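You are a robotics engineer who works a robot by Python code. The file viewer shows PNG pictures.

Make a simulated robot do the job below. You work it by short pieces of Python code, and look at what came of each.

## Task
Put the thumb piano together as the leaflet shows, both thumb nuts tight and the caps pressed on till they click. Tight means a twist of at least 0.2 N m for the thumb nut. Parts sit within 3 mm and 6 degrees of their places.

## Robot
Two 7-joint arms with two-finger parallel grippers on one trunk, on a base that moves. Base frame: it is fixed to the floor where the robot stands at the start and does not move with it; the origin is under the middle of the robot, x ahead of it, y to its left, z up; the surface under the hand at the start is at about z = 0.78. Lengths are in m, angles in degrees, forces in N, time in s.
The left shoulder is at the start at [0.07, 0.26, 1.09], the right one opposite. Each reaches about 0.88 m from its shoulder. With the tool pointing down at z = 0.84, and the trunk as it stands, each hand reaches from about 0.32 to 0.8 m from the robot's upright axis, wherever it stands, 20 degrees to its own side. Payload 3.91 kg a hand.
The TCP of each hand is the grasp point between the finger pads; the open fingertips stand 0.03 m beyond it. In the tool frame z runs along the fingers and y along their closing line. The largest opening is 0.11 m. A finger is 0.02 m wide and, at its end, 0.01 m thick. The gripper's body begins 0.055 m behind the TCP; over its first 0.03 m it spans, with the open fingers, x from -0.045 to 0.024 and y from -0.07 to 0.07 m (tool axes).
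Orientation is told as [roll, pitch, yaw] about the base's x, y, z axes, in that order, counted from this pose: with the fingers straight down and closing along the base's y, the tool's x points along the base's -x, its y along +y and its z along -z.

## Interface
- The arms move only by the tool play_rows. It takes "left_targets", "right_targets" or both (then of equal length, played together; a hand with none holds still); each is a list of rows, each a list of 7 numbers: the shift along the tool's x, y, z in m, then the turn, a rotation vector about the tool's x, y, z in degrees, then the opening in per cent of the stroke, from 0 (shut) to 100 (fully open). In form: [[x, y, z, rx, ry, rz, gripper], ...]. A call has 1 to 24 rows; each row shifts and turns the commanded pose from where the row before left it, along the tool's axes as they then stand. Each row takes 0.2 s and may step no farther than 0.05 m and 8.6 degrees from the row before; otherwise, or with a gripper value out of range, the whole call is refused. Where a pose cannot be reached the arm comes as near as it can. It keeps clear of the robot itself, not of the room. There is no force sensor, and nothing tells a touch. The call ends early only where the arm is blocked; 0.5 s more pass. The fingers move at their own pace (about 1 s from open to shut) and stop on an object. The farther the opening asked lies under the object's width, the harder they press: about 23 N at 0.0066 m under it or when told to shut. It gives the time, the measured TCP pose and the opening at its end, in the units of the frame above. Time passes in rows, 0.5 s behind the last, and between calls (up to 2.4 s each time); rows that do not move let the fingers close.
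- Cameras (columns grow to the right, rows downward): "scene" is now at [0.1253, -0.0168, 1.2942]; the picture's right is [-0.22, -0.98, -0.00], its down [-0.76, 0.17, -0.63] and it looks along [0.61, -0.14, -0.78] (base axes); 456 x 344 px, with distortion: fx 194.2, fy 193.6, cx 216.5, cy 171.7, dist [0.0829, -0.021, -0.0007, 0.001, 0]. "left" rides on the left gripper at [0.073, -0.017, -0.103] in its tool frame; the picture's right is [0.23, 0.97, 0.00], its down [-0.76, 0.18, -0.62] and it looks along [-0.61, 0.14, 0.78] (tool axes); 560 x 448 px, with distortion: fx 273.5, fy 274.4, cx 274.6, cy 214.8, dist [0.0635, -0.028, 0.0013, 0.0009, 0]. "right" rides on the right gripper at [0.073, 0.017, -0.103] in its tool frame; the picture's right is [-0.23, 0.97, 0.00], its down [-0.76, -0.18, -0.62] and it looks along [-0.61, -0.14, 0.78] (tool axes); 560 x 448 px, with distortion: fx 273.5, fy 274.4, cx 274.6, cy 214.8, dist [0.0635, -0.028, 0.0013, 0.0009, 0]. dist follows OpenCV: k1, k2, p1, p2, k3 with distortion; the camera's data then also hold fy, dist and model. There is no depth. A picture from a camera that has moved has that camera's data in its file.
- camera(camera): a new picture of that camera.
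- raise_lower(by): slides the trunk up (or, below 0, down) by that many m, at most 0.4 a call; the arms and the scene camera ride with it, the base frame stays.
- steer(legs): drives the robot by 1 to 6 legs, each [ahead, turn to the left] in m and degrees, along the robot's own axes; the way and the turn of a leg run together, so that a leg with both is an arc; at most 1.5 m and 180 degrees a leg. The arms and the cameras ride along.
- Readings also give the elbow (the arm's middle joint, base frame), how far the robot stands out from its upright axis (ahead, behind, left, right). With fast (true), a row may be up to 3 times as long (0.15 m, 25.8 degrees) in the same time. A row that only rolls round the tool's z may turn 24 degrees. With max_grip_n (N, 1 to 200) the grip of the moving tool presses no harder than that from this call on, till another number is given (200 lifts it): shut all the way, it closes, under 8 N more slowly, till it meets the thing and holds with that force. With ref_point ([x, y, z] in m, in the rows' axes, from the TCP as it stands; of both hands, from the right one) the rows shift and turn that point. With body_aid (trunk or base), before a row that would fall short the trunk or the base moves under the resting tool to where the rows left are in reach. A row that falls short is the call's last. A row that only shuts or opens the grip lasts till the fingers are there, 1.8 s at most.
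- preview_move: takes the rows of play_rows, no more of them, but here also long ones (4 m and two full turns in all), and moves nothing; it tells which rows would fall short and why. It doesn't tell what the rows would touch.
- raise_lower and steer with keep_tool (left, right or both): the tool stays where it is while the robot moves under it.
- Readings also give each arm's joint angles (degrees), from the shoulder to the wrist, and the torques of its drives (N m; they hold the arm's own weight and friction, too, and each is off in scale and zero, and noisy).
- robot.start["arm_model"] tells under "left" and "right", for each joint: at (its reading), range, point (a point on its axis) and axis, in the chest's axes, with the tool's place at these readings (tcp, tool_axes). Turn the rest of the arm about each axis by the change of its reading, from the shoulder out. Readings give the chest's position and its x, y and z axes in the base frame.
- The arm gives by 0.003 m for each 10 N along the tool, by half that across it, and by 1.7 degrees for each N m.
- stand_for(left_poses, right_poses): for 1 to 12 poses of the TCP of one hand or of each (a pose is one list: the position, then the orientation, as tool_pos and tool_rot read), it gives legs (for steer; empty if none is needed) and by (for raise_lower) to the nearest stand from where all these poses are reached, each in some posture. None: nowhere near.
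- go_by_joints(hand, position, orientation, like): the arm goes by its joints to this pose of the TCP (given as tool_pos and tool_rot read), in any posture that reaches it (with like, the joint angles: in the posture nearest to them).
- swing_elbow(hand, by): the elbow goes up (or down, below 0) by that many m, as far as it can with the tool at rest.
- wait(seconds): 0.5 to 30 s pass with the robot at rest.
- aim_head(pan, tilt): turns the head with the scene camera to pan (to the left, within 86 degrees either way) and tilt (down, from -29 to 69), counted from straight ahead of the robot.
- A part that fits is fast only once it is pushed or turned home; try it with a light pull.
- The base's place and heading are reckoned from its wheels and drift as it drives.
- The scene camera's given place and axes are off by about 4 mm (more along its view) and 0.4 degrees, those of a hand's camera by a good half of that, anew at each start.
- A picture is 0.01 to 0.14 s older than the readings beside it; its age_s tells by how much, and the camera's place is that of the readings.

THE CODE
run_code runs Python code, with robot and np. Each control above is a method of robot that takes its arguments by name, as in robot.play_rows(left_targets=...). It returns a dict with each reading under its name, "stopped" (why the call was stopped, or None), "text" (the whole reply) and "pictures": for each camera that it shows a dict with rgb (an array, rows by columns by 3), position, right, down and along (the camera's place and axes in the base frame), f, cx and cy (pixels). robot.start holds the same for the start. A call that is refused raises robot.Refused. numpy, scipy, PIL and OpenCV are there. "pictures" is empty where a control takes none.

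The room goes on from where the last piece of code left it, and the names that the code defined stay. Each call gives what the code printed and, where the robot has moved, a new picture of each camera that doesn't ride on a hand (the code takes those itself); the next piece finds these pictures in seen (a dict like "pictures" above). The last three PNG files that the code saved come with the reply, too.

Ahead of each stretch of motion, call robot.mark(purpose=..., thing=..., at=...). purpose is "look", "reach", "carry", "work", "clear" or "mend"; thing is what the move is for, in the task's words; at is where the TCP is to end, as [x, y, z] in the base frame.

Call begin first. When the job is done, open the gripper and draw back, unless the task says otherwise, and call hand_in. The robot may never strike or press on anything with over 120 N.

Request:
begin()

```text
The code runs in /workdir/runs/start0.
time: 0.0
left_tool_pos: [0.623, 0.1087, 1.088]
left_tool_rot: [-0.1, 0.1, 0.0]
left_gripper_width: 0.1099
left_joint angles: [127.2, -10.0, -140.2, 44.2, -83.6, 64.4, 130.1]
left_joint torques: [28.78, 5.74, 4.36, -2.84, -0.13, -0.15, -0.13]
left_elbow: [0.3769, 0.1765, 1.2962]
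right_tool_pos: [0.5197, -0.3621, 1.0933]
right_tool_rot: [0.0, 0.1, 0.0]
right_gripper_width: 0.1102
right_joint angles: [142.8, 33.2, -132.7, 89.4, -83.6, 41.8, 132.0]
right_joint torques: [15.81, -7.21, 7.51, -4.55, -0.22, 0.21, 0.15]
right_elbow: [0.2869, -0.4464, 1.3364]
trunk travel left (down, up): [-0.6, 0.34]
robot x, y, heading: [0.0044, 0.001, 0.4]
stands out: [0.678, 0.284, 0.326, 0.533]
chest position: [0.0009, -0.0011, 1.0892]
chest axes: [[1.0, 0.0, -0.0002], [0.0, 1.0, 0.0002], [0.0002, -0.0002, 1.0]]
head pan, tilt: [-12.5, 51.0]
at 0 s; pictures: scene
```

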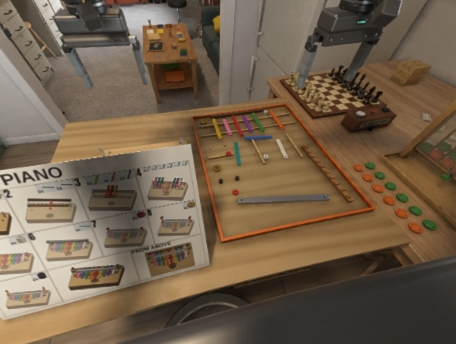

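```python
from PIL import Image
import cv2
print(robot.start.keys())
print(robot.start['arm_model'])
def save(p,name,s=1):
    im=Image.fromarray(p['rgb'])
    if s!=1: im=im.resize((int(im.width*s),int(im.height*s)),Image.LANCZOS)
    im.save(name)
P={}
for c in ['scene','left','right']:
    r=robot.camera(camera=c)
    P[c]=r['pictures'][c]
    print({k:v for k,v in P[c].items() if k!='rgb'})
    save(P[c],c+'.png',3 if c=='scene' else 2)
```

```text
dict_keys(['stopped', 'text', 'time', 'left_tool_pos', 'left_tool_rot', 'left_gripper_width', 'left_joint angles', 'left_joint torques', 'left_elbow', 'right_tool_pos', 'right_tool_rot', 'right_gripper_width', 'right_joint angles', 'right_joint torques', 'right_elbow', 'trunk travel left (down, up)', 'robot x, y, heading', 'stands out', 'chest position', 'chest axes', 'head pan, tilt', 'pictures', 'arm_model'])
{'left': {'at': [127.2, -9.98, -140.23, 44.25, -83.65, 64.43, 130.09], 'range': [[-66.0, 170.0], [-23.0, 147.0], [-147.0, 147.0], [2.0, 144.0], [-84.0, 84.0], [-115.0, 115.0], [-172.0, 172.0]], 'point': [[0.0698, 0.188, 0.0001], [0.0698, 0.2603, 0.0], [0.1588, 0.2406, 0.0677], [0.3783, 0.1752, 0.2044], [0.5782, 0.0546, 0.2214], [0.6233, 0.1081, 0.1879], [0.6233, 0.1081, 0.1329]], 'axis': [[0.0, -1.0, 0.0002], [-0.6047, 0.0001, 0.7964], [-0.7844, 0.1733, -0.5956], [0.493, 0.7569, -0.429], [-0.2776, -0.3304, -0.9021], [-0.765, 0.644, -0.0005], [-0.0004, 0.0003, 1.0]], 'slides': [False, False, False, False, False, False, False], 'tcp': [0.6234, 0.1081, -0.0021], 'tool_axes': [[-1.0, 0.0, -0.0004], [0.0, 1.0, -0.0003], [0.0004, -0.0003, -1.0]]}, 'right': {'at': [142.78, 33.23, -132.69, 89.44, -83.65, 41.85, 131.97], 'range': [[-66.0, 170.0], [-23.0, 147.0], [-147.0, 147.0], [2.0, 144.0], [-84.0, 84.0], [-115.0, 115.0],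 [-172.0, 172.0]], 'point': [[0.0698, -0.1876, 0.0001], [0.0698, -0.26, 0.0001], [0.1272, -0.3222, 0.0758], [0.2855, -0.4482, 0.2495], [0.4839, -0.324, 0.251], [0.5185, -0.3625, 0.1932], [0.5185, -0.3625, 0.1382]], 'axis': [[0.0, -1.0, 0.0002], [0.7965, -0.0001, -0.6047], [0.5058, -0.5479, 0.6663], [-0.3608, 0.5672, 0.7403], [0.4981, -0.5539, 0.6672], [0.7438, 0.6684, -0.0003], [-0.0002, -0.0002, -1.0]], 'slides': [False, False, False, False, False, False, False], 'tcp': [0.5184, -0.3625, 0.0032], 'tool_axes': [[-1.0, 0.0004, 0.0002], [0.0004, 1.0, -0.0002], [-0.0002, -0.0002, -1.0]]}}
{'position': array([ 0.1253, -0.0168,  1.2942]), 'right': array([-2.166e-01, -9.763e-01, -1.000e-04]), 'down': array([-0.7587,  0.1684, -0.6294]), 'along': array([ 0.6144, -0.1363, -0.7771]), 'f': 194.2, 'cx': 216.5, 'cy': 171.7, 'fy': 193.6, 'dist': array([ 0.0829, -0.021 , -0.0007,  0.001 ,  0.    ]), 'model': 'radial', 'age_s': 0.026}
{'position': array([0.5513, 0.0916, 1.1916]), 'right': array([-2.266e-01,  9.739e-01,  8.000e-04]), 'down': array([0.7611, 0.1766, 0.6241]), 'along': array([ 0.6077,  0.142 , -0.7813]), 'f': 273.5, 'cx': 274.6, 'cy': 214.8, 'fy': 274.4, 'dist': array([ 0.0635, -0.028 ,  0.0013,  0.0009,  0.    ]), 'model': 'radial', 'age_s': 0.037}
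{'position': array([ 0.4461, -0.3456,  1.1945]), 'right': array([2.272e-01, 9.739e-01, 7.000e-04]), 'down': array([ 0.762 , -0.1782,  0.6225]), 'along': array([ 0.6064, -0.1409, -0.7826]), 'f': 273.5, 'cx': 274.6, 'cy': 214.8, 'fy': 274.4, 'dist': array([ 0.0635, -0.028 ,  0.0013,  0.0009,  0.    ]), 'model': 'radial', 'age_s': 0.036}
at 0 s; pictures: scene.png, left.png, right.png
```

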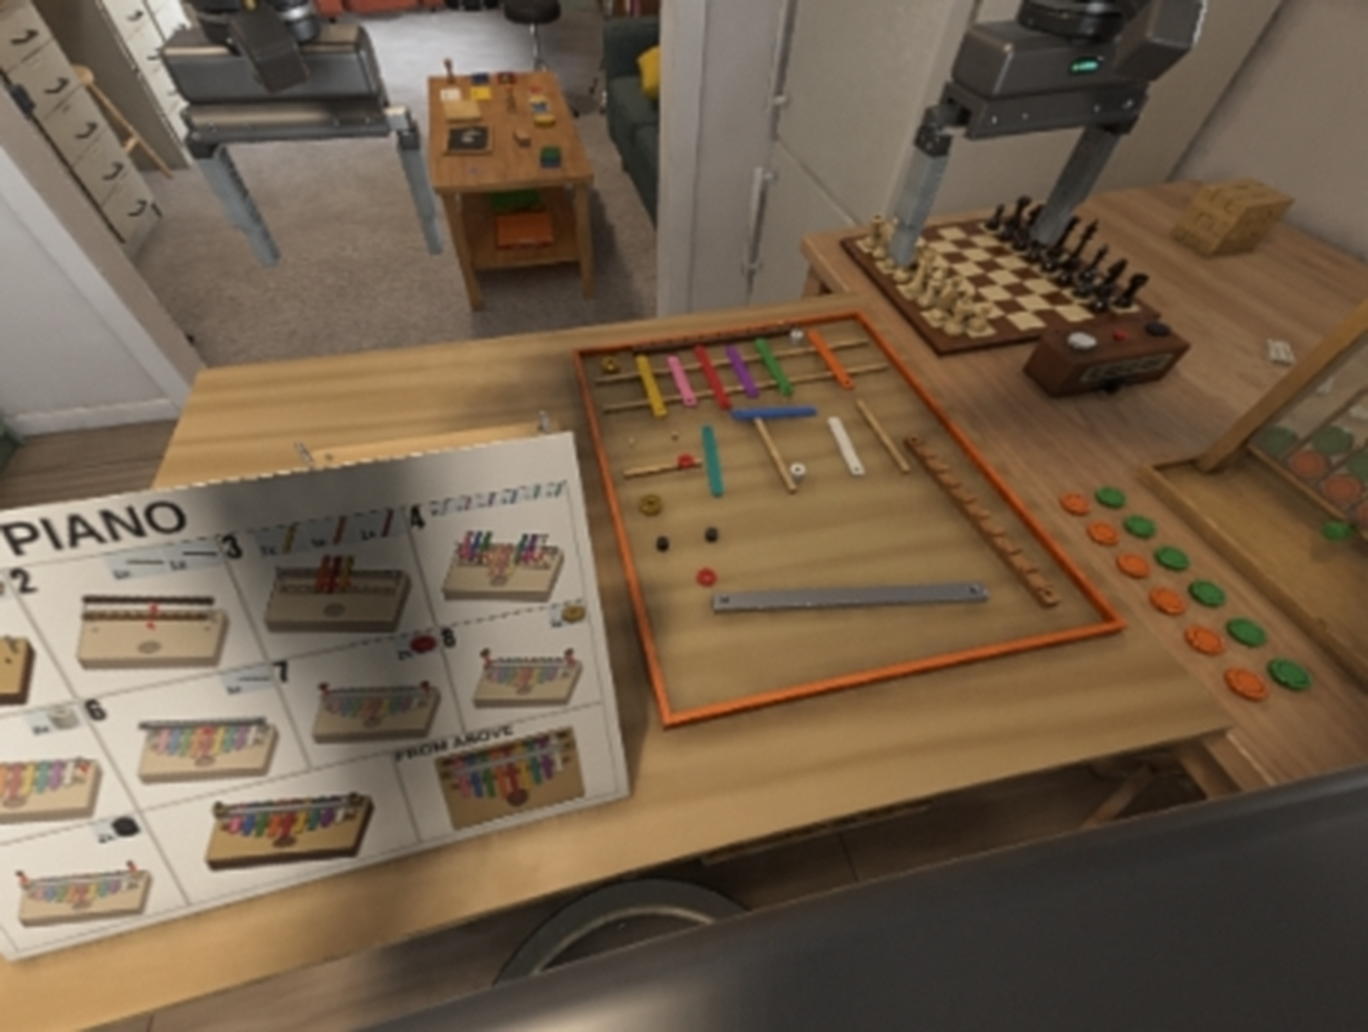

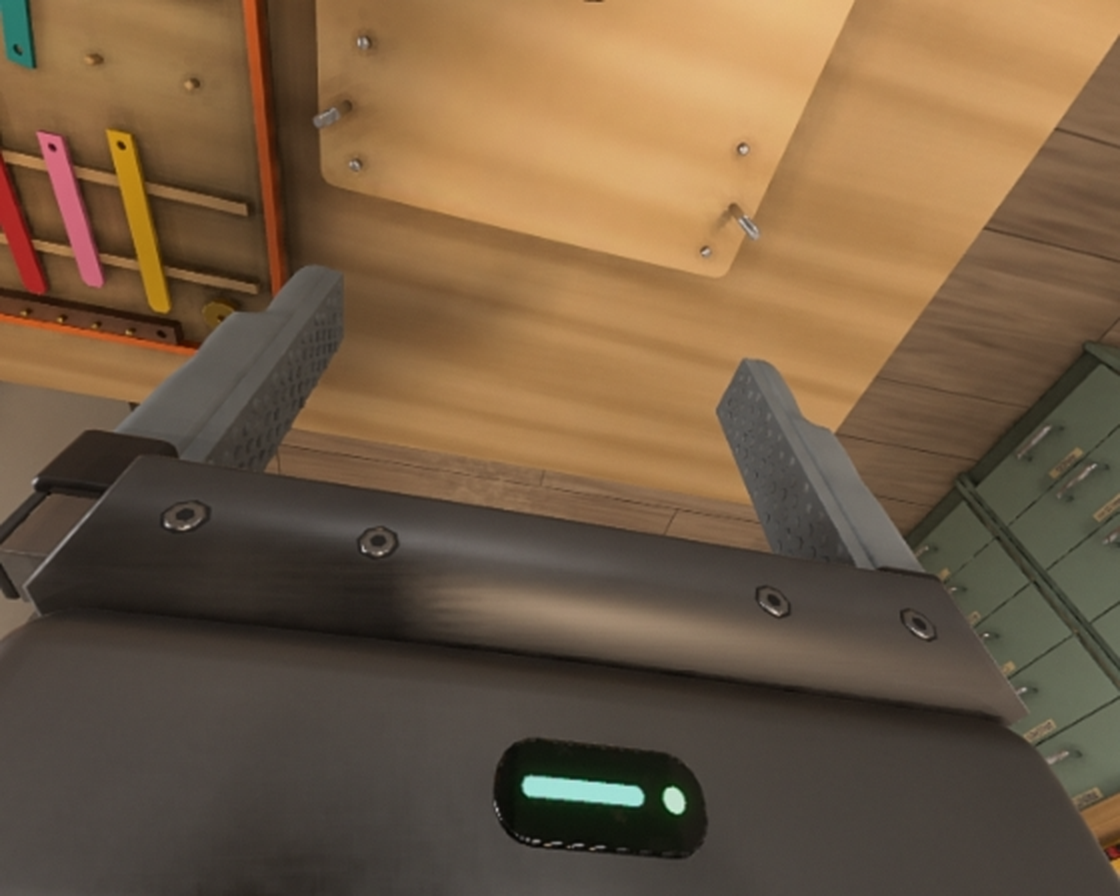

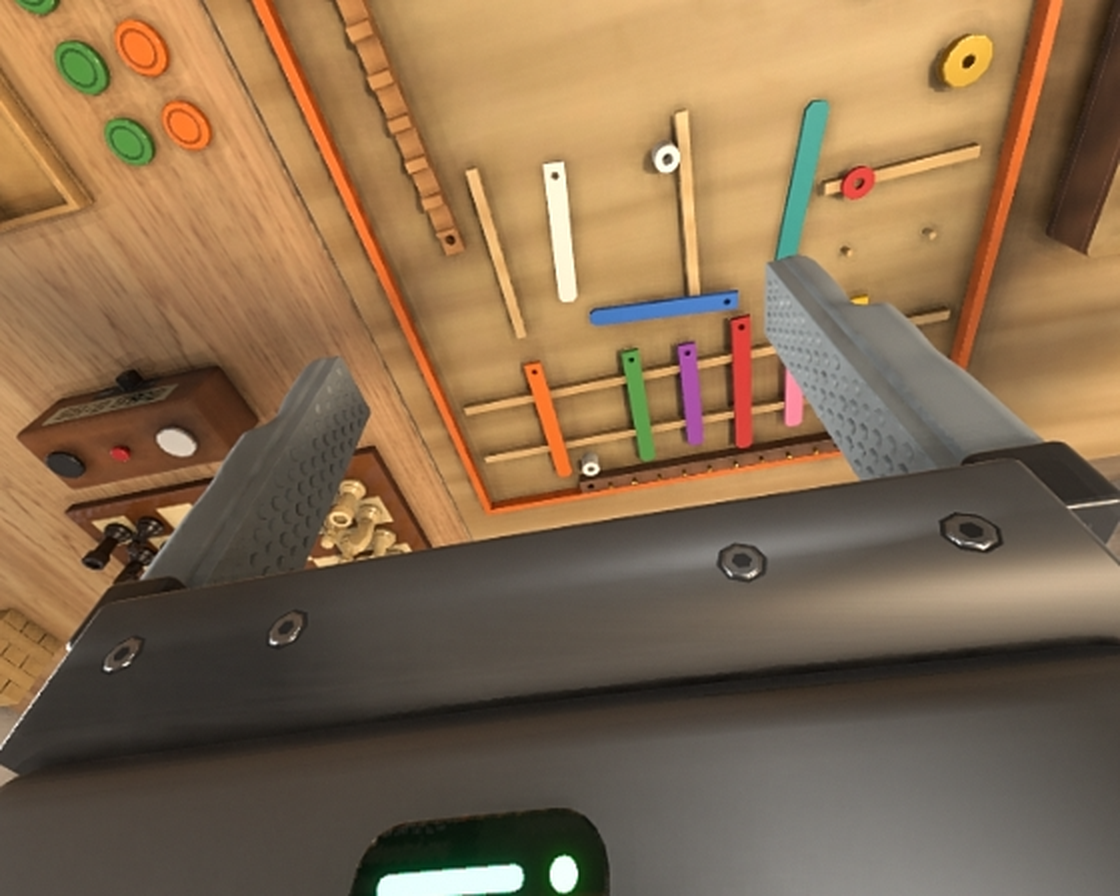

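```python
from scipy.spatial.transform import Rotation as Rot
def Kd(p):
    K=np.array([[p['f'],0,p['cx']],[0,p.get('fy',p['f']),p['cy']],[0,0,1.]])
    return K,np.array(p['dist'],float)
def Rcam(p):
    R=np.stack([p['right'],p['down'],p['along']],1)
    U,S,Vt=np.linalg.svd(R); return U@Vt
def ray(p,uv):
    K,d=Kd(p)
    n=cv2.undistortPointsIter(np.array(uv,float).reshape(-1,1,2),K,d,None,None,(cv2.TERM_CRITERIA_COUNT|cv2.TERM_CRITERIA_EPS,50,1e-9)).reshape(-1,2)
    v=np.c_[n,np.ones(len(n))]@Rcam(p).T
    return v/np.linalg.norm(v,axis=1,keepdims=True)
def onz(p,uv,z):
    v=ray(p,uv); t=(z-p['position'][2])/v[:,2]
    return np.squeeze(p['position']+v*t[:,None])
def proj(p,X):
    K,d=Kd(p); X=np.array(X,float).reshape(-1,3)
    Xc=(X-p['position'])@Rcam(p)
    uv,_=cv2.projectPoints(Xc,np.zeros(3),np.zeros(3),K,d)
    return np.squeeze(uv)
def tri(obs):
    A=np.zeros((3,3));b=np.zeros(3)
    for p,uv in obs:
        v=ray(p,uv)[0];M=np.eye(3)-np.outer(v,v);A+=M;b+=M@p['position']
    X=np.linalg.solve(A,b)
    return X,[np.round(proj(p,X)-uv,1) for p,uv in obs]
def crop(p,box,name,s=4,grid=None):
    im=Image.fromarray(p['rgb']).crop(box)
    im=im.resize((int(im.width*s),int(im.height*s)),Image.BICUBIC); im.save(name)
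P0=dict(P)
robot.mark(purpose='look',thing='leaflet',at=[0.623,0.109,1.088])
r=robot.aim_head(pan=18,tilt=55)
print(r['text'])
p=robot.camera(camera='scene')['pictures']['scene']
P1=p
save(p,'scene.png',3)
```

```text
time: 1.4
left_tool_pos: [0.623, 0.1087, 1.088]
left_tool_rot: [-0.1, 0.1, 0.0]
left_gripper_width: 0.1099
left_joint angles: [127.2, -10.0, -140.2, 44.2, -83.6, 64.4, 130.1]
left_joint torques: [29.16, 5.92, 4.02, -2.98, -0.14, -0.1, -0.15]
left_elbow: [0.3769, 0.1765, 1.2962]
right_tool_pos: [0.5197, -0.3621, 1.0933]
right_tool_rot: [0.0, 0.1, 0.0]
right_gripper_width: 0.1102
right_joint angles: [142.8, 33.2, -132.7, 89.4, -83.6, 41.9, 132.0]
right_joint torques: [15.26, -7.23, 8.64, -5.03, -0.26, 0.26, 0.23]
right_elbow: [0.2869, -0.4464, 1.3364]
trunk travel left (down, up): [-0.6, 0.34]
robot x, y, heading: [0.0044, 0.001, 0.4]
stands out: [0.678, 0.284, 0.326, 0.533]
chest position: [0.0009, -0.0011, 1.0892]
chest axes: [[1.0, 0.0, -0.0002], [0.0, 1.0, 0.0001], [0.0002, -0.0001, 1.0]]
head pan, tilt: [18.0, 55.1]
at 1 s; pictures: scene, scene.png
```

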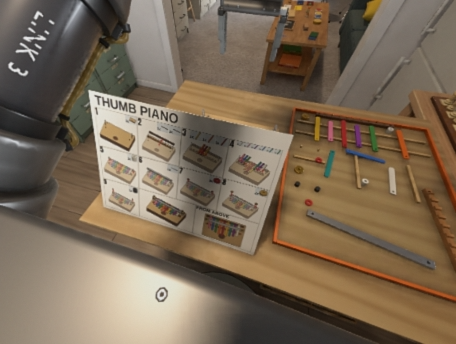

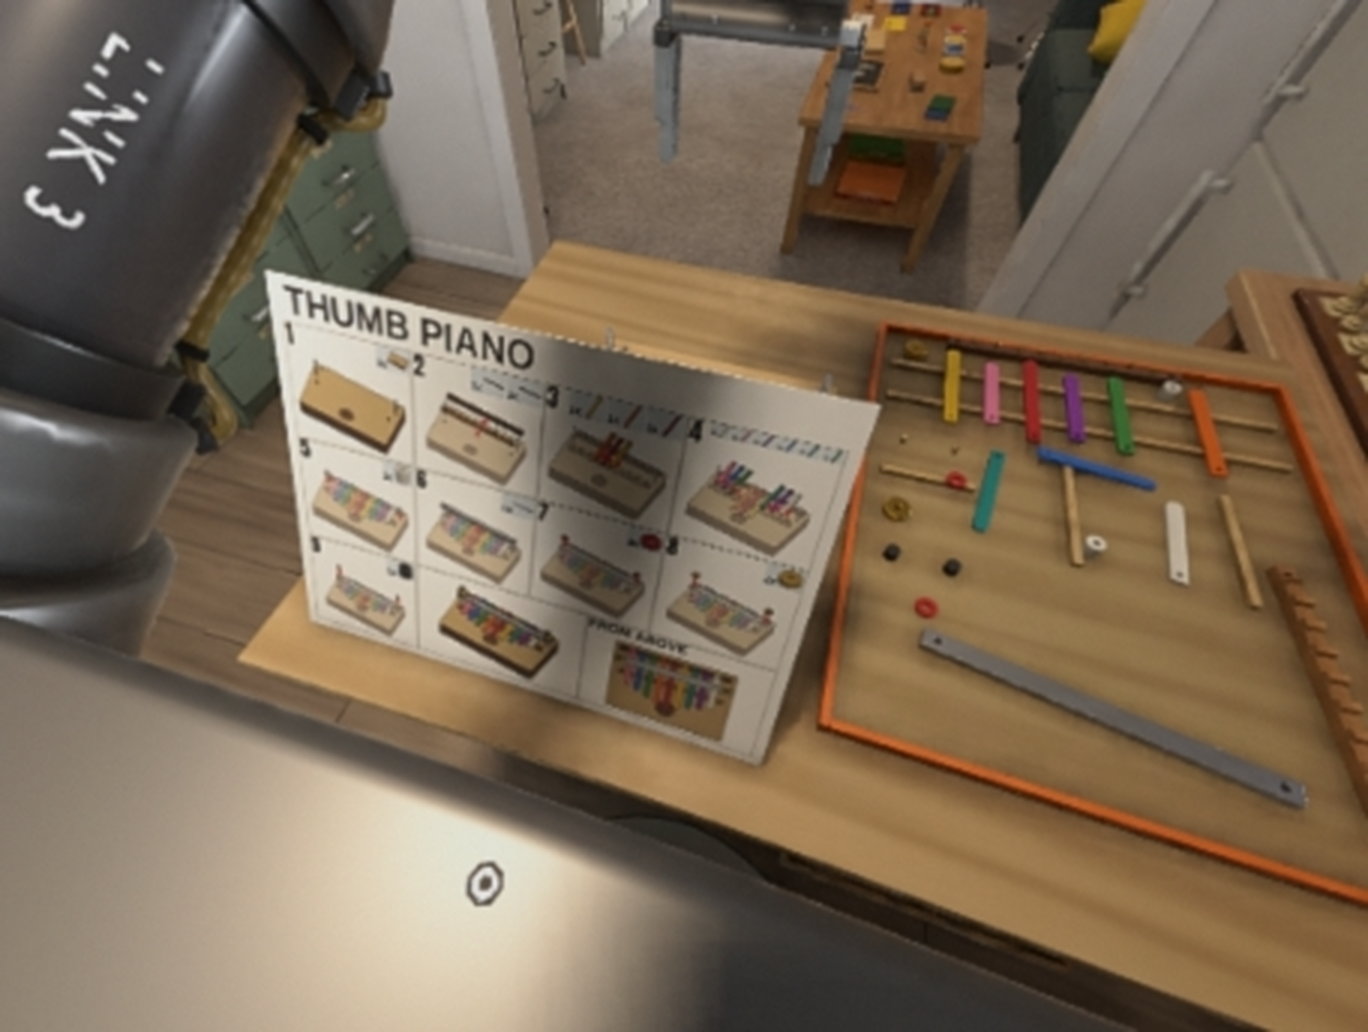

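```python
def u3(x,y,s=3): return ((x+.5)/s-.5,(y+.5)/s-.5)
for n,q in dict(bl=(312,622),br=(760,765),tabl=(240,657),tabfl=(557,242),tray_nl=(820,725),tray_fl=(884,326),tray_fr=(1283,388)).items():
    print(n,onz(P1,u3(*q),0.78))
print(tri([(P1,u3(880,405)),(P0['scene'],u3(572,432))]))
print(onz(P0['scene'],[u3(665,724),u3(1123,627),u3(863,313),u3(576,352),u3(630,795)],0.78))
for q in [(320,172),(722,278),(853,0),(317,0),(362,42),(355,164),(742,149),(705,252),(345,106),(735,212)]:
    print(q,onz(P0['left'],u3(*q,2),0.82))
print(tri([(P1,u3(829,378)),(P0['scene'],u3(542,414)),(P0['left'],u3(318,121,2))]))
print(tri([(P1,u3(609,330)),(P0['scene'],u3(299,446)),(P0['left'],u3(754,234,2))]))
print(tri([(P1,u3(1095,544)),(P0['scene'],u3(797,469)),(P0['right'],u3(666,158,2))]))
print(tri([(P1,u3(896,508)),(P0['scene'],u3(651,504)),(P0['right'],u3(968,61,2))]))
# rectified leaflet
src=np.float32([u3(267,270),u3(880,405),u3(760,765),u3(312,622)])
H=cv2.getPerspectiveTransform(src,np.float32([[0,0],[1400,0],[1400,1000],[0,1000]]))
Image.fromarray(cv2.warpPerspective(P1['rgb'],H,(1400,1000),flags=cv2.INTER_CUBIC)).save('leaf.png')
```

```text
bl [0.24611371 0.39273401 0.78      ]
br [ 0.24986537 -0.0282398   0.78      ]
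tabl [0.19954081 0.43024846 0.78      ]
tabfl [0.90403081 0.42977135 0.78      ]
tray_nl [ 0.29669267 -0.06954511  0.78      ]
tray_fl [ 0.85049131 -0.06916045  0.78      ]
tray_fr [ 0.85751397 -0.51141867  0.78      ]
(array([ 0.40286757, -0.02775516,  1.04043921]), [array([ 0. , -0.3]), array([0.1, 0.3])])
[[ 0.30012308 -0.06846345  0.78      ]
 [ 0.3025546  -0.51360617  0.78      ]
 [ 0.85505673 -0.51378729  0.78      ]
 [ 0.85681022 -0.0677338   0.78      ]
 [ 0.25143945 -0.02767558  0.78      ]]
(320, 172) [ 0.67260999 -0.02700974  0.82      ]
(722, 278) [0.67928643 0.24653879 0.82      ]
(853, 0) [0.52405149 0.24849897 0.82      ]
(317, 0) [ 0.58713244 -0.02537369  0.82      ]
(362, 42) [ 0.59976905 -0.00229599  0.82      ]
(355, 164) [ 0.66279442 -0.00597913  0.82      ]
(742, 149) [0.60108304 0.22355874 0.82      ]
(705, 252) [0.66463613 0.22741272 0.82      ]
(345, 106) [ 0.63270574 -0.01160663  0.82      ]
(735, 212) [0.63595302 0.23570702 0.82      ]
(array([ 0.63198468, -0.00968668,  0.86365639]), [array([ 0.4, -0.8]), array([0.9, 0.2]), array([ 3.4, -0.6])])
(array([0.63579766, 0.23905939, 0.86096157]), [array([ 0.3, -0. ]), array([0.6, 0.2]), array([2.2, 0.5])])
(array([ 0.55119964, -0.28918586,  0.79282568]), [array([-0. , -0.4]), array([0.5, 0.6]), array([0.8, 0.7])])
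(array([ 0.54048563, -0.10938061,  0.78964871]), [array([ 0.1, -0.3]), array([-0. ,  0.2]), array([-0.3, -0.3])])
at 1 s; pictures: leaf.png
```

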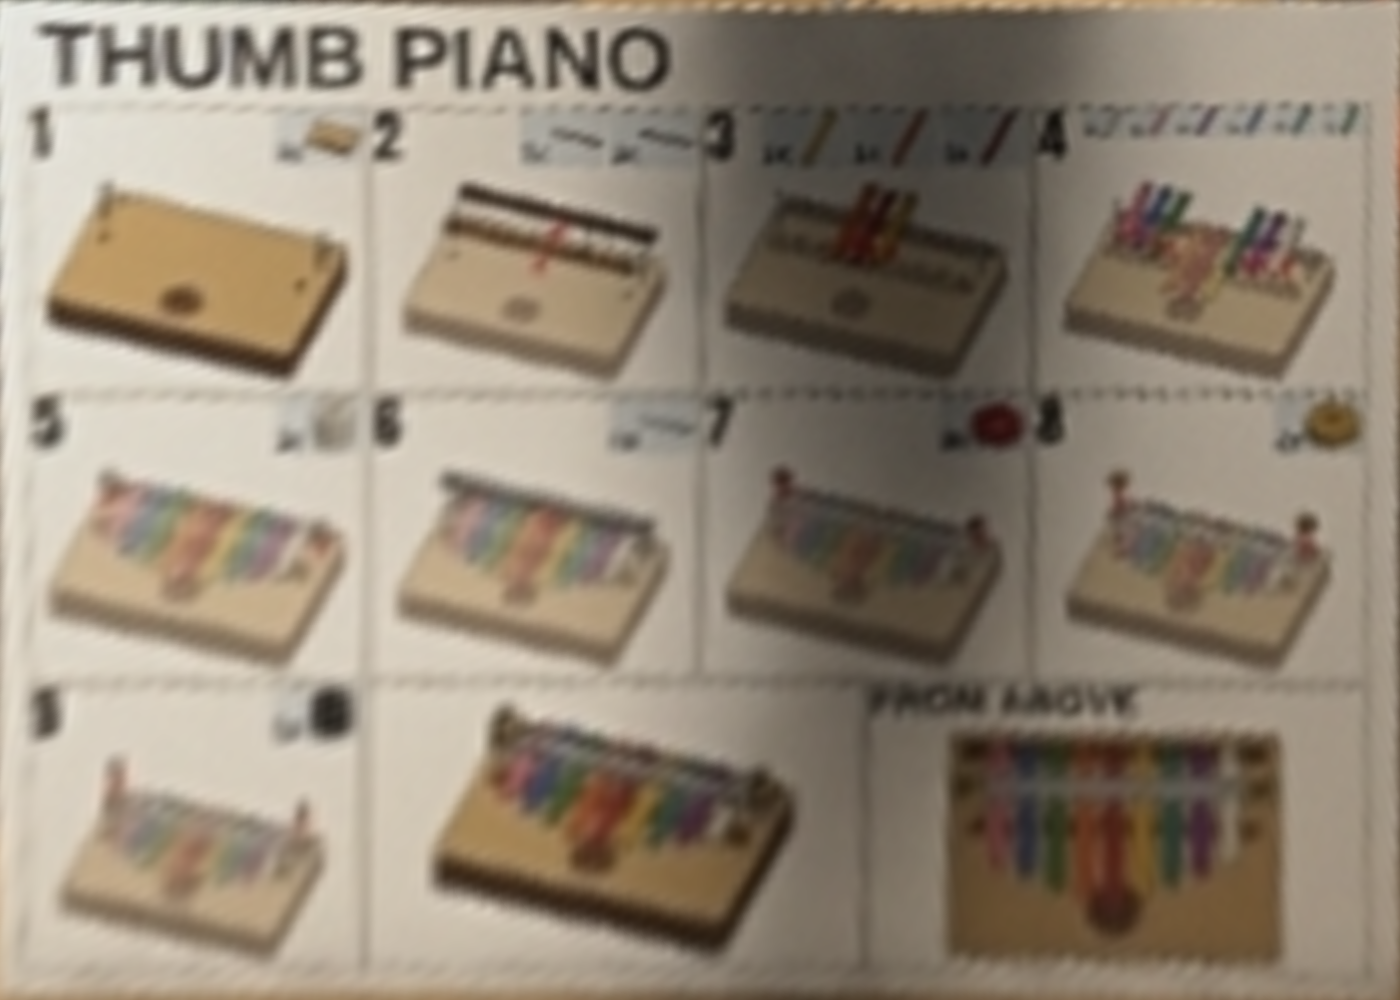

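```python
def ortho(p,x0,x1,y0,y1,z,res=0.0005):
    # top view: up = +x, left = +y
    xs=np.arange(x1,x0,-res); ys=np.arange(y1,y0,-res)
    X,Y=np.meshgrid(xs,ys,indexing='ij')
    uv=proj(p,np.c_[X.ravel(),Y.ravel(),np.full(X.size,z)]).astype(np.float32)
    return cv2.remap(p['rgb'],uv[:,0].reshape(X.shape),uv[:,1].reshape(X.shape),cv2.INTER_CUBIC)
def gridimg(img,x1,y1,res,step=0.05):
    img=img.copy();h,w=img.shape[:2]
    for x in np.arange(np.floor(x1/step)*step,x1-h*res,-step):
        v=int(round((x1-x)/res)); cv2.line(img,(0,v),(12,v),(255,255,255),1); cv2.putText(img,'%.3f'%x,(14,v+4),0,0.4,(255,255,255),1)
    for y in np.arange(np.floor(y1/step)*step,y1-w*res,-step):
        u=int(round((y1-y)/res)); cv2.line(img,(u,0),(u,12),(255,255,255),1); cv2.putText(img,'%.3f'%y,(u-20,24),0,0.4,(255,255,255),1)
    return img
def osave(p,x0,x1,y0,y1,z,res,name,step=0.05):
    Image.fromarray(gridimg(ortho(p,x0,x1,y0,y1,z,res),x1,y1,res,step)).save(name)
osave(P0['right'],0.44,0.88,-0.53,-0.05,0.787,0.0004,'a.png')
osave(P0['scene'],0.28,0.88,-0.53,-0.05,0.787,0.0005,'b.png')
crop(P0['left'],(0,0,240,200),'c.png',5)
```

```text
at 1 s; pictures: a.png, b.png, c.png
```

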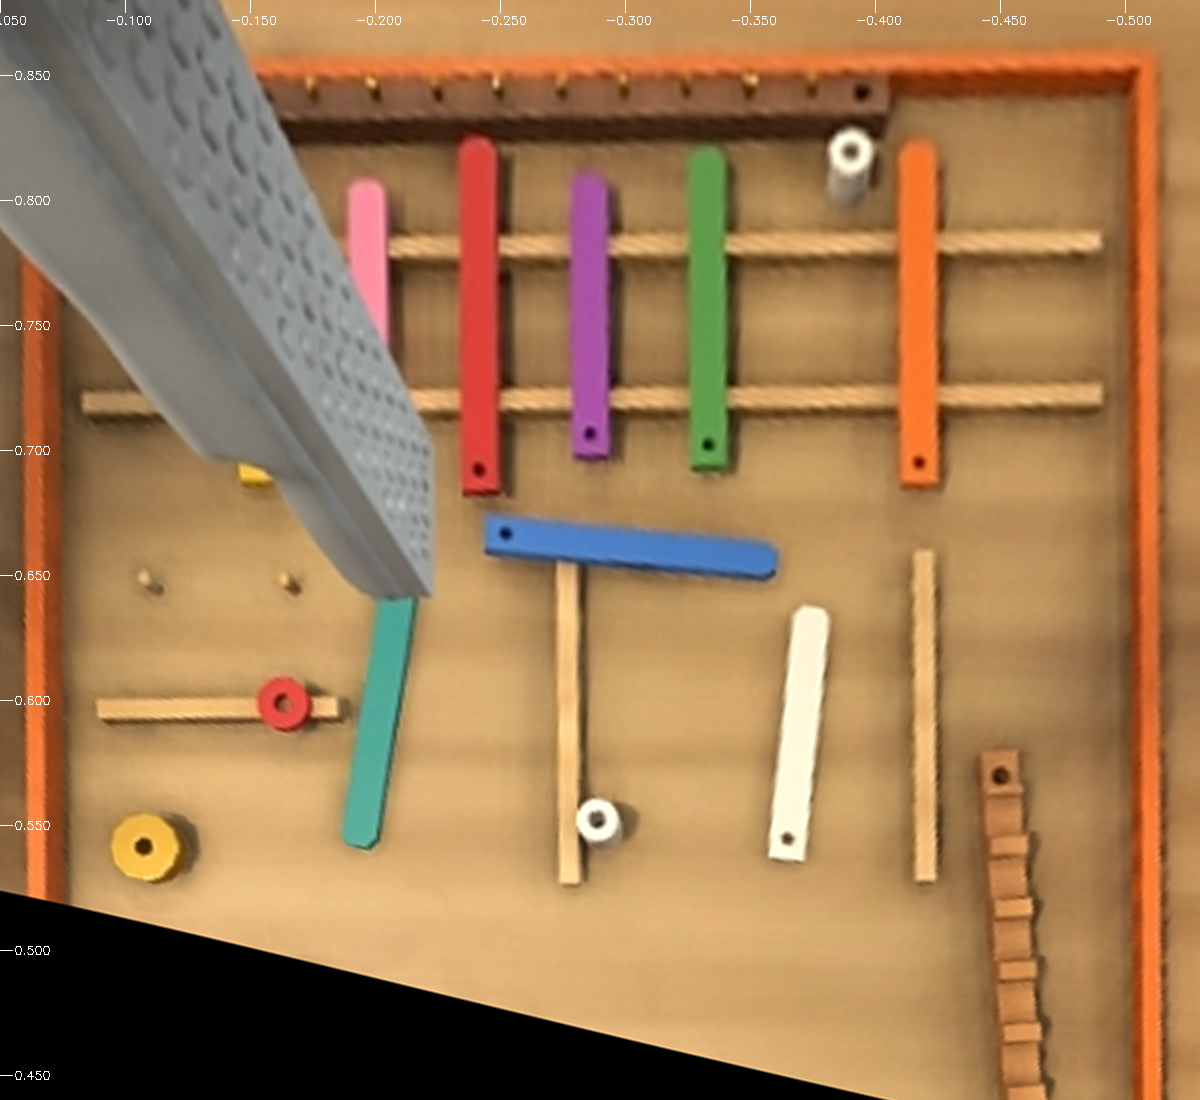

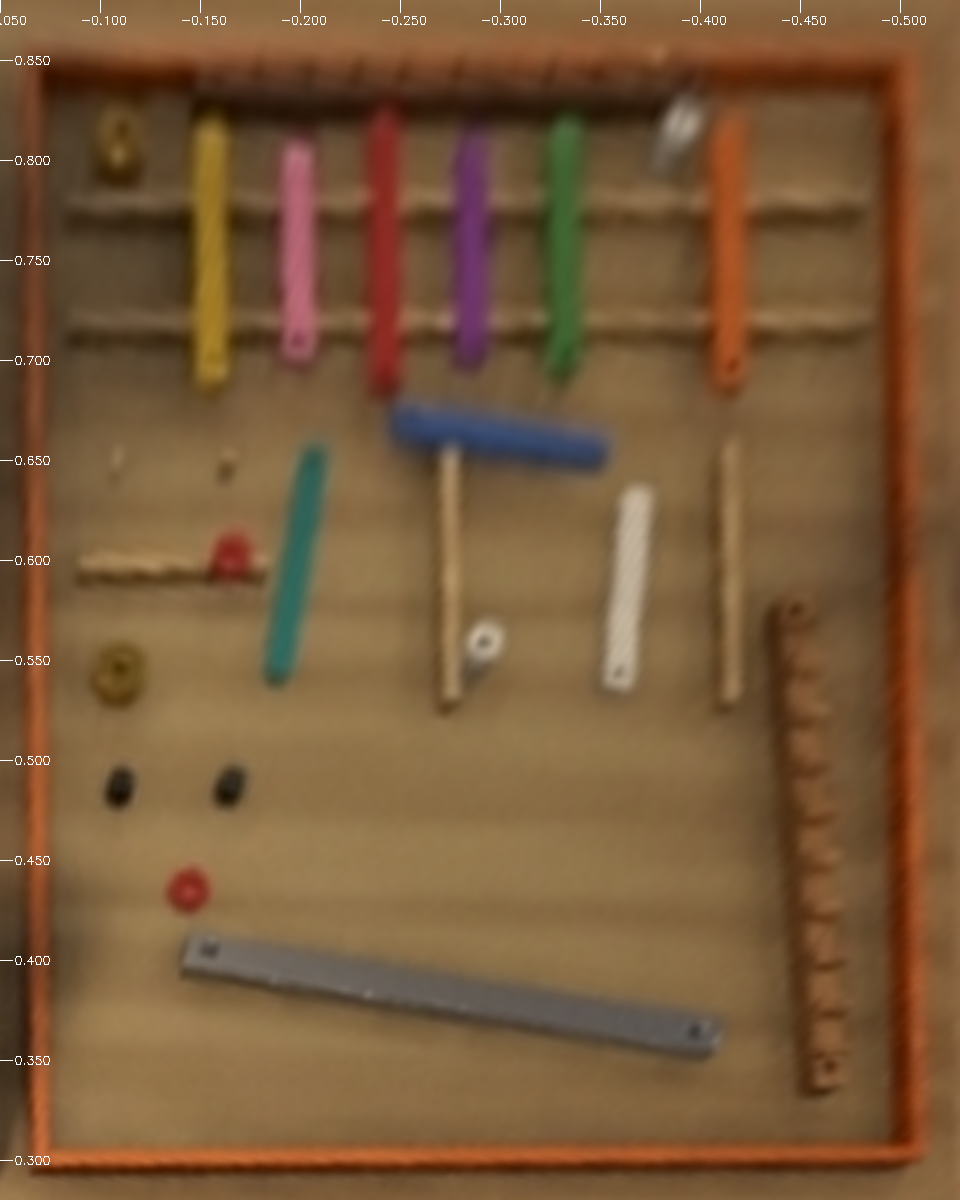

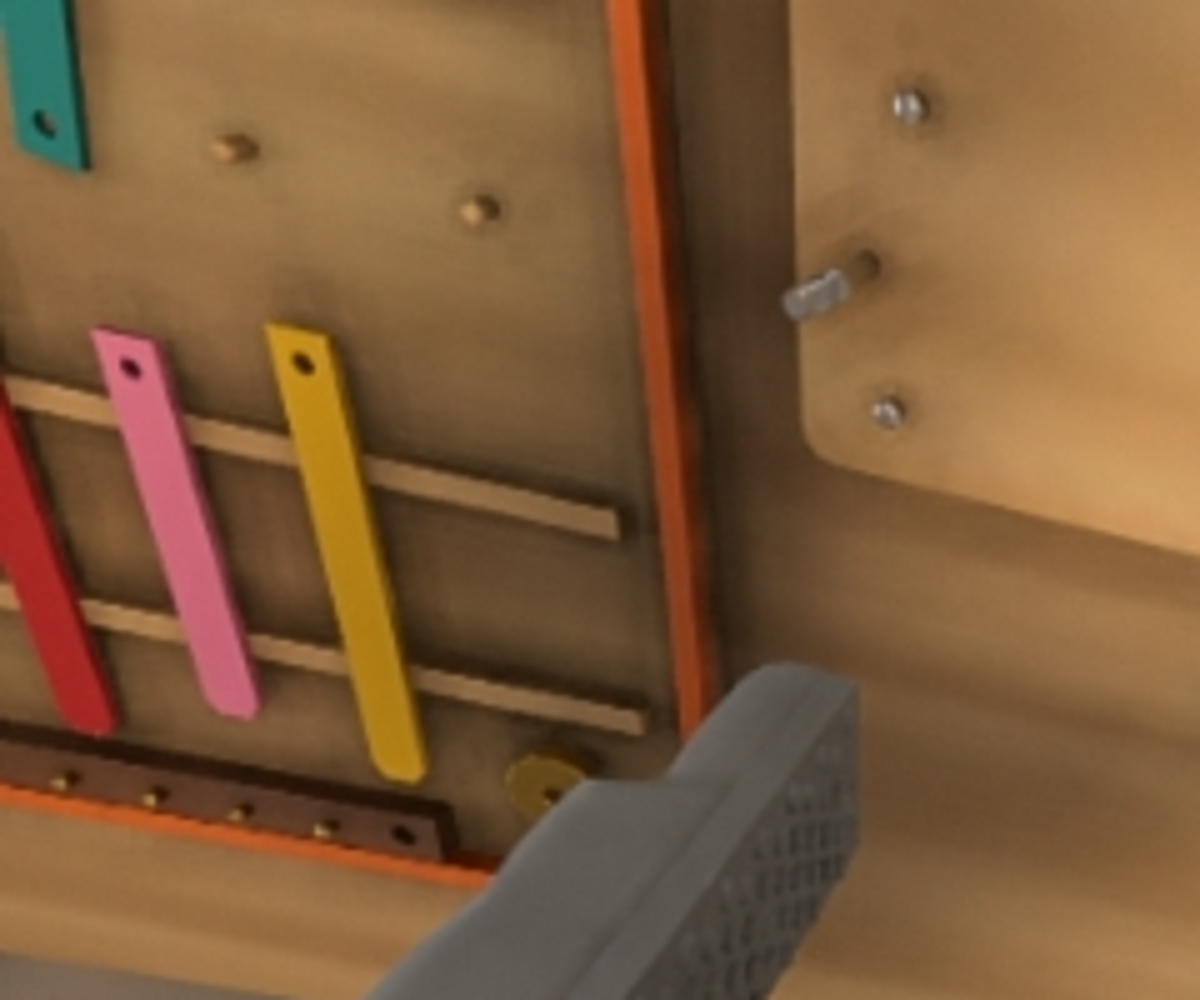

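```python
AM=robot.start['arm_model']
R0=np.diag([-1.,1,-1])
def rpy2R(rpy): return Rot.from_euler('xyz',rpy,degrees=True).as_matrix()@R0
def R2rpy(R): return Rot.from_matrix(R@R0.T).as_euler('xyz',degrees=True)
def fk(h,q,full=False):
    m=AM[h]; R=np.eye(3); t=np.zeros(3); pts=[];axs=[]
    for i in range(7):
        a=np.array(m['axis'][i]);a=a/np.linalg.norm(a);p=np.array(m['point'][i])
        pts.append(R@p+t);axs.append(R@a)
        Ri=Rot.from_rotvec(a*np.radians(q[i]-m['at'][i])).as_matrix()
        t=t+R@(p-Ri@p); R=R@Ri
    P_=R@np.array(m['tcp'])+t; Rt=R@np.array(m['tool_axes']).T
    return (P_,Rt,np.array(pts),np.array(axs)) if full else (P_,Rt)
for h in ['left','right']:
    P_,Rt,pts,axs=fk(h,[0,0,0,0,0,0,0],True);print(np.round(pts,3),np.round(axs,2),P_)
for poses in [[[0.835,-0.27,0.82,0,0,90],[0.66,0.11,0.86,0,0,90]],
              [[0.835,-0.27,0.82,0,0,90],[0.63,0.24,0.87,0,0,180],[0.75,-0.42,0.82,0,0,0],[0.38,-0.28,0.815,0,0,90],[0.45,-0.455,0.82,0,0,0]],
              [[0.75,-0.42,0.82,0,0,0],[0.62,0.21,0.87,0,0,180]]]:
    try:
        r=robot.stand_for(right_poses=poses); print(r['text'])
    except Exception as e: print(e)
crop(P0['scene'],(100,230,456,344),'a.png',4)
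im=np.clip((P1['rgb']/255.)**0.5*255,0,255).astype(np.uint8)
Image.fromarray(im[200:344,100:456]).resize((356*4,144*4),Image.BICUBIC).save('b.png')
```

```text
[[ 0.07   0.188  0.   ]
 [ 0.07   0.26   0.   ]
 [ 0.07   0.26  -0.113]
 [ 0.101  0.26  -0.378]
 [ 0.07   0.26  -0.61 ]
 [ 0.07   0.26  -0.688]
 [ 0.07   0.26  -0.743]] [[ 0. -1.  0.]
 [ 1. -0.  0.]
 [-0.  0.  1.]
 [-0. -1.  0.]
 [ 1. -0.  0.]
 [-0. -1.  0.]
 [-0.  0.  1.]] [ 0.0700447   0.25999975 -0.8779262 ]
[[ 0.07  -0.188  0.   ]
 [ 0.07  -0.26   0.   ]
 [ 0.07  -0.26  -0.113]
 [ 0.101 -0.26  -0.378]
 [ 0.07  -0.26  -0.61 ]
 [ 0.07  -0.26  -0.688]
 [ 0.07  -0.26  -0.743]] [[ 0. -1.  0.]
 [-1.  0. -0.]
 [ 0. -0. -1.]
 [-0. -1.  0.]
 [-1.  0. -0.]
 [-0. -1.  0.]
 [ 0. -0. -1.]] [ 0.07000675 -0.26017037 -0.8778654 ]
legs: [[0.0, -90.0], [0.075, 0.0], [0.0, 150.0]]
by: 0.0
legs: [[0.0, 60.0]]
by: 0.1
legs: [[0.0, -90.0], [0.075, 0.0], [0.0, 150.0]]
by: 0.0
at 1 s; pictures: scene, a.png, b.png
```

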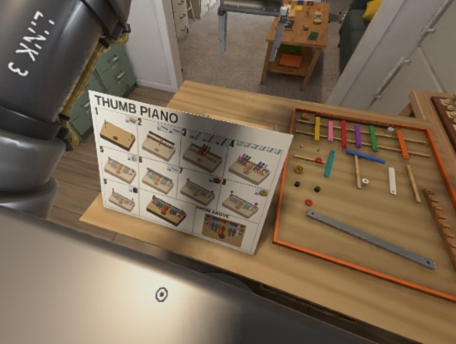

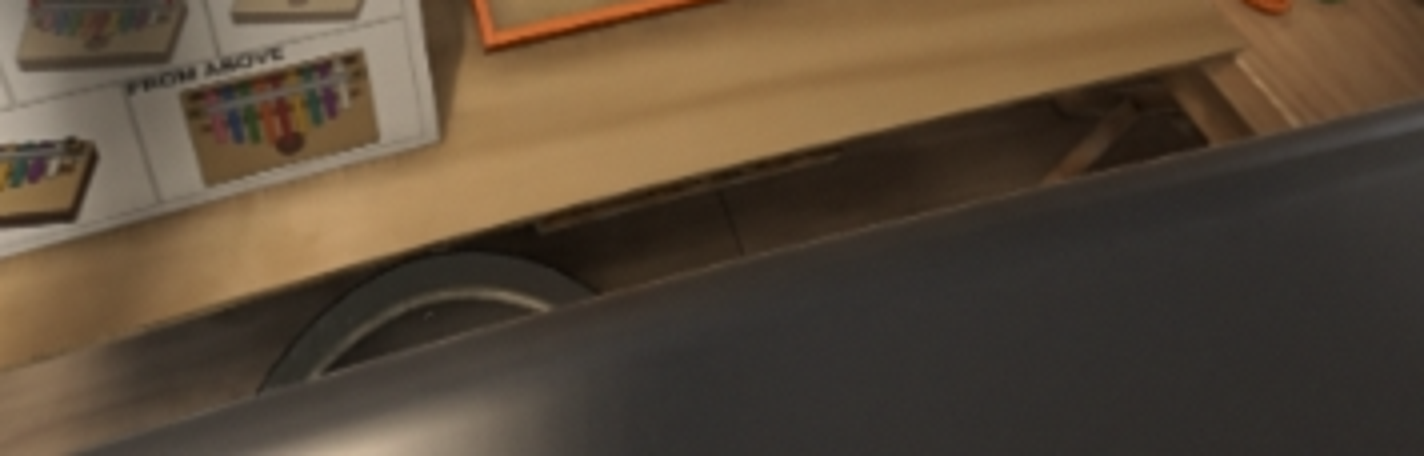

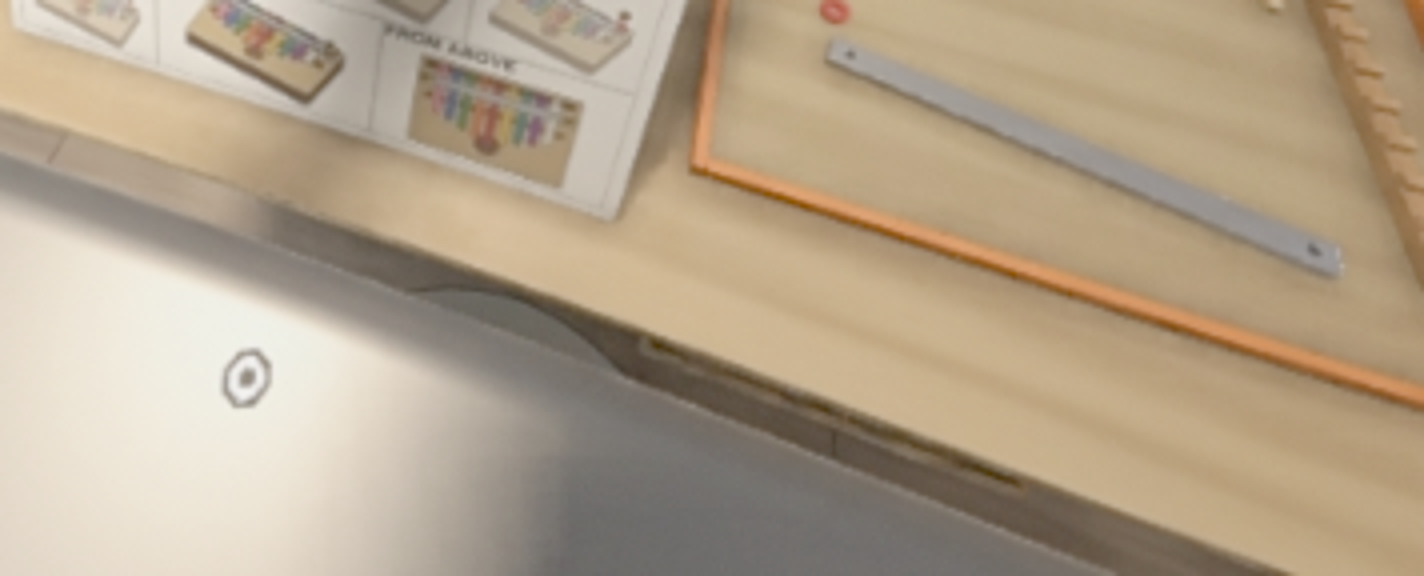

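```python
from scipy.optimize import least_squares
def rz(a): return Rot.from_euler('z',a,degrees=True).as_matrix()
def ik(h,p,R,q0,margin=3,w=0.002):
    rng=np.array(AM[h]['range']);lo=rng[:,0]+margin;hi=rng[:,1]-margin
    q0=np.clip(q0,lo+.01,hi-.01)
    def f(q):
        P_,Rt=fk(h,q); return np.r_[(P_-p)*1000,Rot.from_matrix(Rt@R.T).as_rotvec()*300,w*(q-q0)]
    s=least_squares(f,q0,bounds=(lo,hi),max_nfev=60)
    return s.x,np.linalg.norm(s.fun[:6])
def stand_eval(th,dz,poses,h='right',bx=0,by=0):
    C=rz(th);c=np.array([bx,by,1.089+dz]);out=[]
    for n,(p,yaw) in poses.items():
        pl=C.T@(np.array(p)-c);Rl=C.T@rpy2R([0,0,yaw])
        best=None
        for q7 in [-100,100]:
            q0=np.array([100,50,-100,60,-60,20,q7],float)
            q,e=ik(h,pl,Rl,q0)
            if best is None or e<best[1]-0.01: best=(q,e)
            if e<0.5: break
        q,e=best;pts=fk(h,q,True)[2]@C.T+c
        out.append((n,round(e,1),np.round(q).astype(int),np.round(pts[3],2)))
    return out
poses=dict(rest=([0.835,-0.275,0.82],90),bridge=([0.455,-0.455,0.82],0),orange=([0.74,-0.417,0.82],0),yellow=([0.74,-0.155,0.82],0),spacer=([0.81,-0.385,0.82],0),bar=([0.385,-0.275,0.815],90),nut=([0.805,-0.11,0.82],0),cap=([0.485,-0.11,0.82],90),pl=([0.63,0.24,0.87],180),pr=([0.63,-0.01,0.87],180))
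import time;t=time.time()
for th,dz in [(30,0.05),(45,0.1),(55,0.1),(55,0.15)]:
    print(th,dz)
    for o in stand_eval(th,dz,poses): print('  ',*o)
print(time.time()-t)
print(onz(P0['scene'],[(540/4+100,228/4+230),(845/4+100,150/4+230)],0.0), onz(P0['scene'],[(460/4+100,255/4+230),(260/4+100,388/4+230),(595/4+100,292/4+230)],0.2))
```

```text
30 0.05
   rest 8.8 [  88   37 -144   20  -61   49   27] [ 0.57 -0.22  1.11]
   bridge 0.0 [  85  115 -100  119  -76   -5  124] [ 0.26 -0.56  1.14]
   orange 0.0 [  93   68 -114   48  -75   15  102] [ 0.51 -0.4   1.14]
   yellow 0.0 [  92   50 -107   68  -76    7  139] [ 0.56 -0.29  1.14]
   spacer 8.0 [  87   47 -144   18  -61   50  107] [ 0.56 -0.28  1.1 ]
   bar 38.9 [-50 134 -31 141   0 -20  66] [ 0.51 -0.33  1.28]
   nut 0.0 [  90   29 -122   29  -73   28  125] [ 0.57 -0.16  1.12]
   cap 0.0 [  95   55 -111  134  -76  -10  107] [ 0.54 -0.33  1.15]
   pl 0.0 [  94   -5 -112   33  -81   21  -21] [0.48 0.05 1.16]
   pr 0.0 [  97   41 -103   95  -81    5   -6] [ 0.57 -0.23  1.17]
45 0.1
   rest 0.0 [  77   59 -115   17  -70   32   10] [ 0.6  -0.21  1.13]
   bridge 0.0 [  63  128 -119  113  -37   -2  115] [ 0.32 -0.49  1.27]
   orange 0.0 [  84   90 -116   55  -64   17  104] [ 0.52 -0.38  1.17]
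   yellow 0.0 [  87   75 -109   81  -68    3  141] [ 0.58 -0.3   1.17]
   spacer 0.0 [  79   71 -132   27  -56   43  106] [ 0.58 -0.28  1.14]
   bar 16.7 [ -7 107 -83 141   0 -33  47] [ 0.5  -0.39  1.27]
   nut 0.0 [  84   61 -106   55  -70   10  131] [ 0.6  -0.21  1.16]
   cap 0.0 [  88   77 -119  139  -69  -23  103] [ 0.57 -0.31  1.17]
   pl 0.0 [  89   27 -100   69  -80    3   -3] [0.58 0.01 1.18]
   pr 0.0 [  95   65 -109  109  -76   -3   -1] [ 0.6  -0.23  1.2 ]
55 0.1
   rest 0.0 [ 64  79 -94  30 -70  22  10] [ 0.6  -0.23  1.14]
   bridge 0.0 [  65  138 -130  108  -30    3  109] [ 0.33 -0.45  1.29]
   orange 0.0 [  82  103 -120   55  -59   22  102] [ 0.52 -0.36  1.18]
   yellow 0.0 [  89   92 -112   86  -67    2  140] [ 0.57 -0.29  1.18]
   spacer 0.0 [  69   86 -125   33  -50   43  109] [ 0.58 -0.27  1.15]
   bar 3.7 [  44  117 -137  141    0  -32   36] [ 0.47 -0.39  1.28]
   nut 0.0 [  85   78 -109   65  -67    9  134] [ 0.61 -0.22  1.17]
   cap 1.6 [-54 126 -30 141   0 -31  86] [ 0.62 -0.12  1.29]
   pl 0.0 [  90   44 -102   84  -78    1    6] [0.62 0.01 1.18]
   pr 0.0 [  95   82 -107  116  -78   -5   -1] [ 0.6  -0.24  1.19]
55 0.15
   rest 0.0 [ 54  70 -97  16 -63  35  10] [ 0.61 -0.18  1.14]
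   bridge 0.0 [  14   98 -144  103   39   -2  135] [ 0.54 -0.34  1.27]
   orange 0.0 [  79   98 -139   55  -36   31  118] [ 0.54 -0.34  1.22]
   yellow 0.0 [  81   88 -116   82  -55    4  141] [ 0.59 -0.27  1.22]
   spacer 0.0 [  42   81 -110   30  -33   48  122] [ 0.58 -0.26  1.17]
   bar 0.0 [  37  101 -144  135   20  -35   34] [ 0.53 -0.35  1.27]
   nut 0.0 [  75   75 -108   61  -59   12  135] [ 0.61 -0.2   1.2 ]
   cap 0.0 [  75   90 -125  135  -51  -33   88] [ 0.57 -0.29  1.22]
   pl 0.0 [ 82  43 -98  80 -76  -3   2] [0.61 0.01 1.2 ]
   pr 0.0 [  87   80 -110  112  -69   -9   -4] [ 0.61 -0.23  1.22]
11.654602289199829
[[ 0.2992908  -0.16267091  0.        ]
 [ 0.30378801 -0.6359652   0.        ]] [[ 0.26676027 -0.04050567  0.2       ]
 [ 0.20010712  0.19306128  0.2       ]
 [ 0.20005197 -0.18423925  0.2       ]]
at 1 s; pictures: none, as the robot has not moved
```

```python
LOG=[]
def snap(name,cam='right',s=2,show=True):
    r=robot.camera(camera=cam); p=dict(r['pictures'][cam])
    if cam!='scene':
        p['tp']=np.array(r[cam+'_tool_pos']);p['tr']=np.array(r[cam+'_tool_rot']);p['w']=r[cam+'_gripper_width'];p['q']=np.array(r[cam+'_joint angles']);p['chest']=np.array(r['chest position']);p['cax']=np.array(r['chest axes'])
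    PIC[name]=p
    if show: save(p,name+'.png',s if cam!='scene' else 3)
    return p
PIC={}
r=robot.camera(camera='right');print(r.keys())
robot.mark(purpose='reach',thing='stand for back rest and sound box',at=[0.61,0.166,1.193])
r=robot.raise_lower(by=0.1);print(r['stopped'])
r=robot.steer(legs=[[0,50]]);print(r['text'])
snap('r1');snap('s1','scene')
```

```text
dict_keys(['stopped', 'text', 'taken', 'pictures'])
None
time: 6.2
left_tool_pos: [0.3147, 0.548, 1.1882]
left_tool_rot: [0.0, 0.0, 50.4]
left_gripper_width: 0.1099
left_joint angles: [127.2, -10.0, -140.4, 44.2, -83.6, 64.5, 130.0]
left_joint torques: [28.48, 5.71, 3.92, -2.38, -0.16, -0.06, -0.11]
left_elbow: [0.1078, 0.4052, 1.3948]
right_tool_pos: [0.6095, 0.1666, 1.1935]
right_tool_rot: [0.0, 0.0, 50.2]
right_gripper_width: 0.1102
right_joint angles: [142.8, 33.2, -132.7, 89.4, -83.6, 41.9, 132.0]
right_joint torques: [15.52, -8.01, 7.91, -4.66, -0.39, 0.34, 0.12]
right_elbow: [0.5268, -0.0682, 1.4389]
trunk travel left (down, up): [-0.7, 0.24]
robot x, y, heading: [0.0005, -0.0023, 50.6]
stands out: [0.678, 0.284, 0.326, 0.532]
chest position: [0.0, 0.0009, 1.1893]
chest axes: [[0.639, 0.7692, -0.0002], [-0.7692, 0.639, -0.0002], [0.0, 0.0003, 1.0]]
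head pan, tilt: [18.0, 55.1]
Traceback (most recent call last):
  File "code7", line 15, in <module>
    snap('r1');snap('s1','scene')
    ~~~~^^^^^^
  File "code7", line 6, in snap
    p['tp']=np.array(r[cam+'_tool_pos']);p['tr']=np.array(r[cam+'_tool_rot']);p['w']=r[cam+'_gripper_width'];p['q']=np.array(r[cam+'_joint angles']);p['chest']=np.array(r['chest position']);p['cax']=np.array(r['chest axes'])
                     ~^^^^^^^^^^^^^^^^^
KeyError: 'right_tool_pos'
at 6 s; pictures: scene
```

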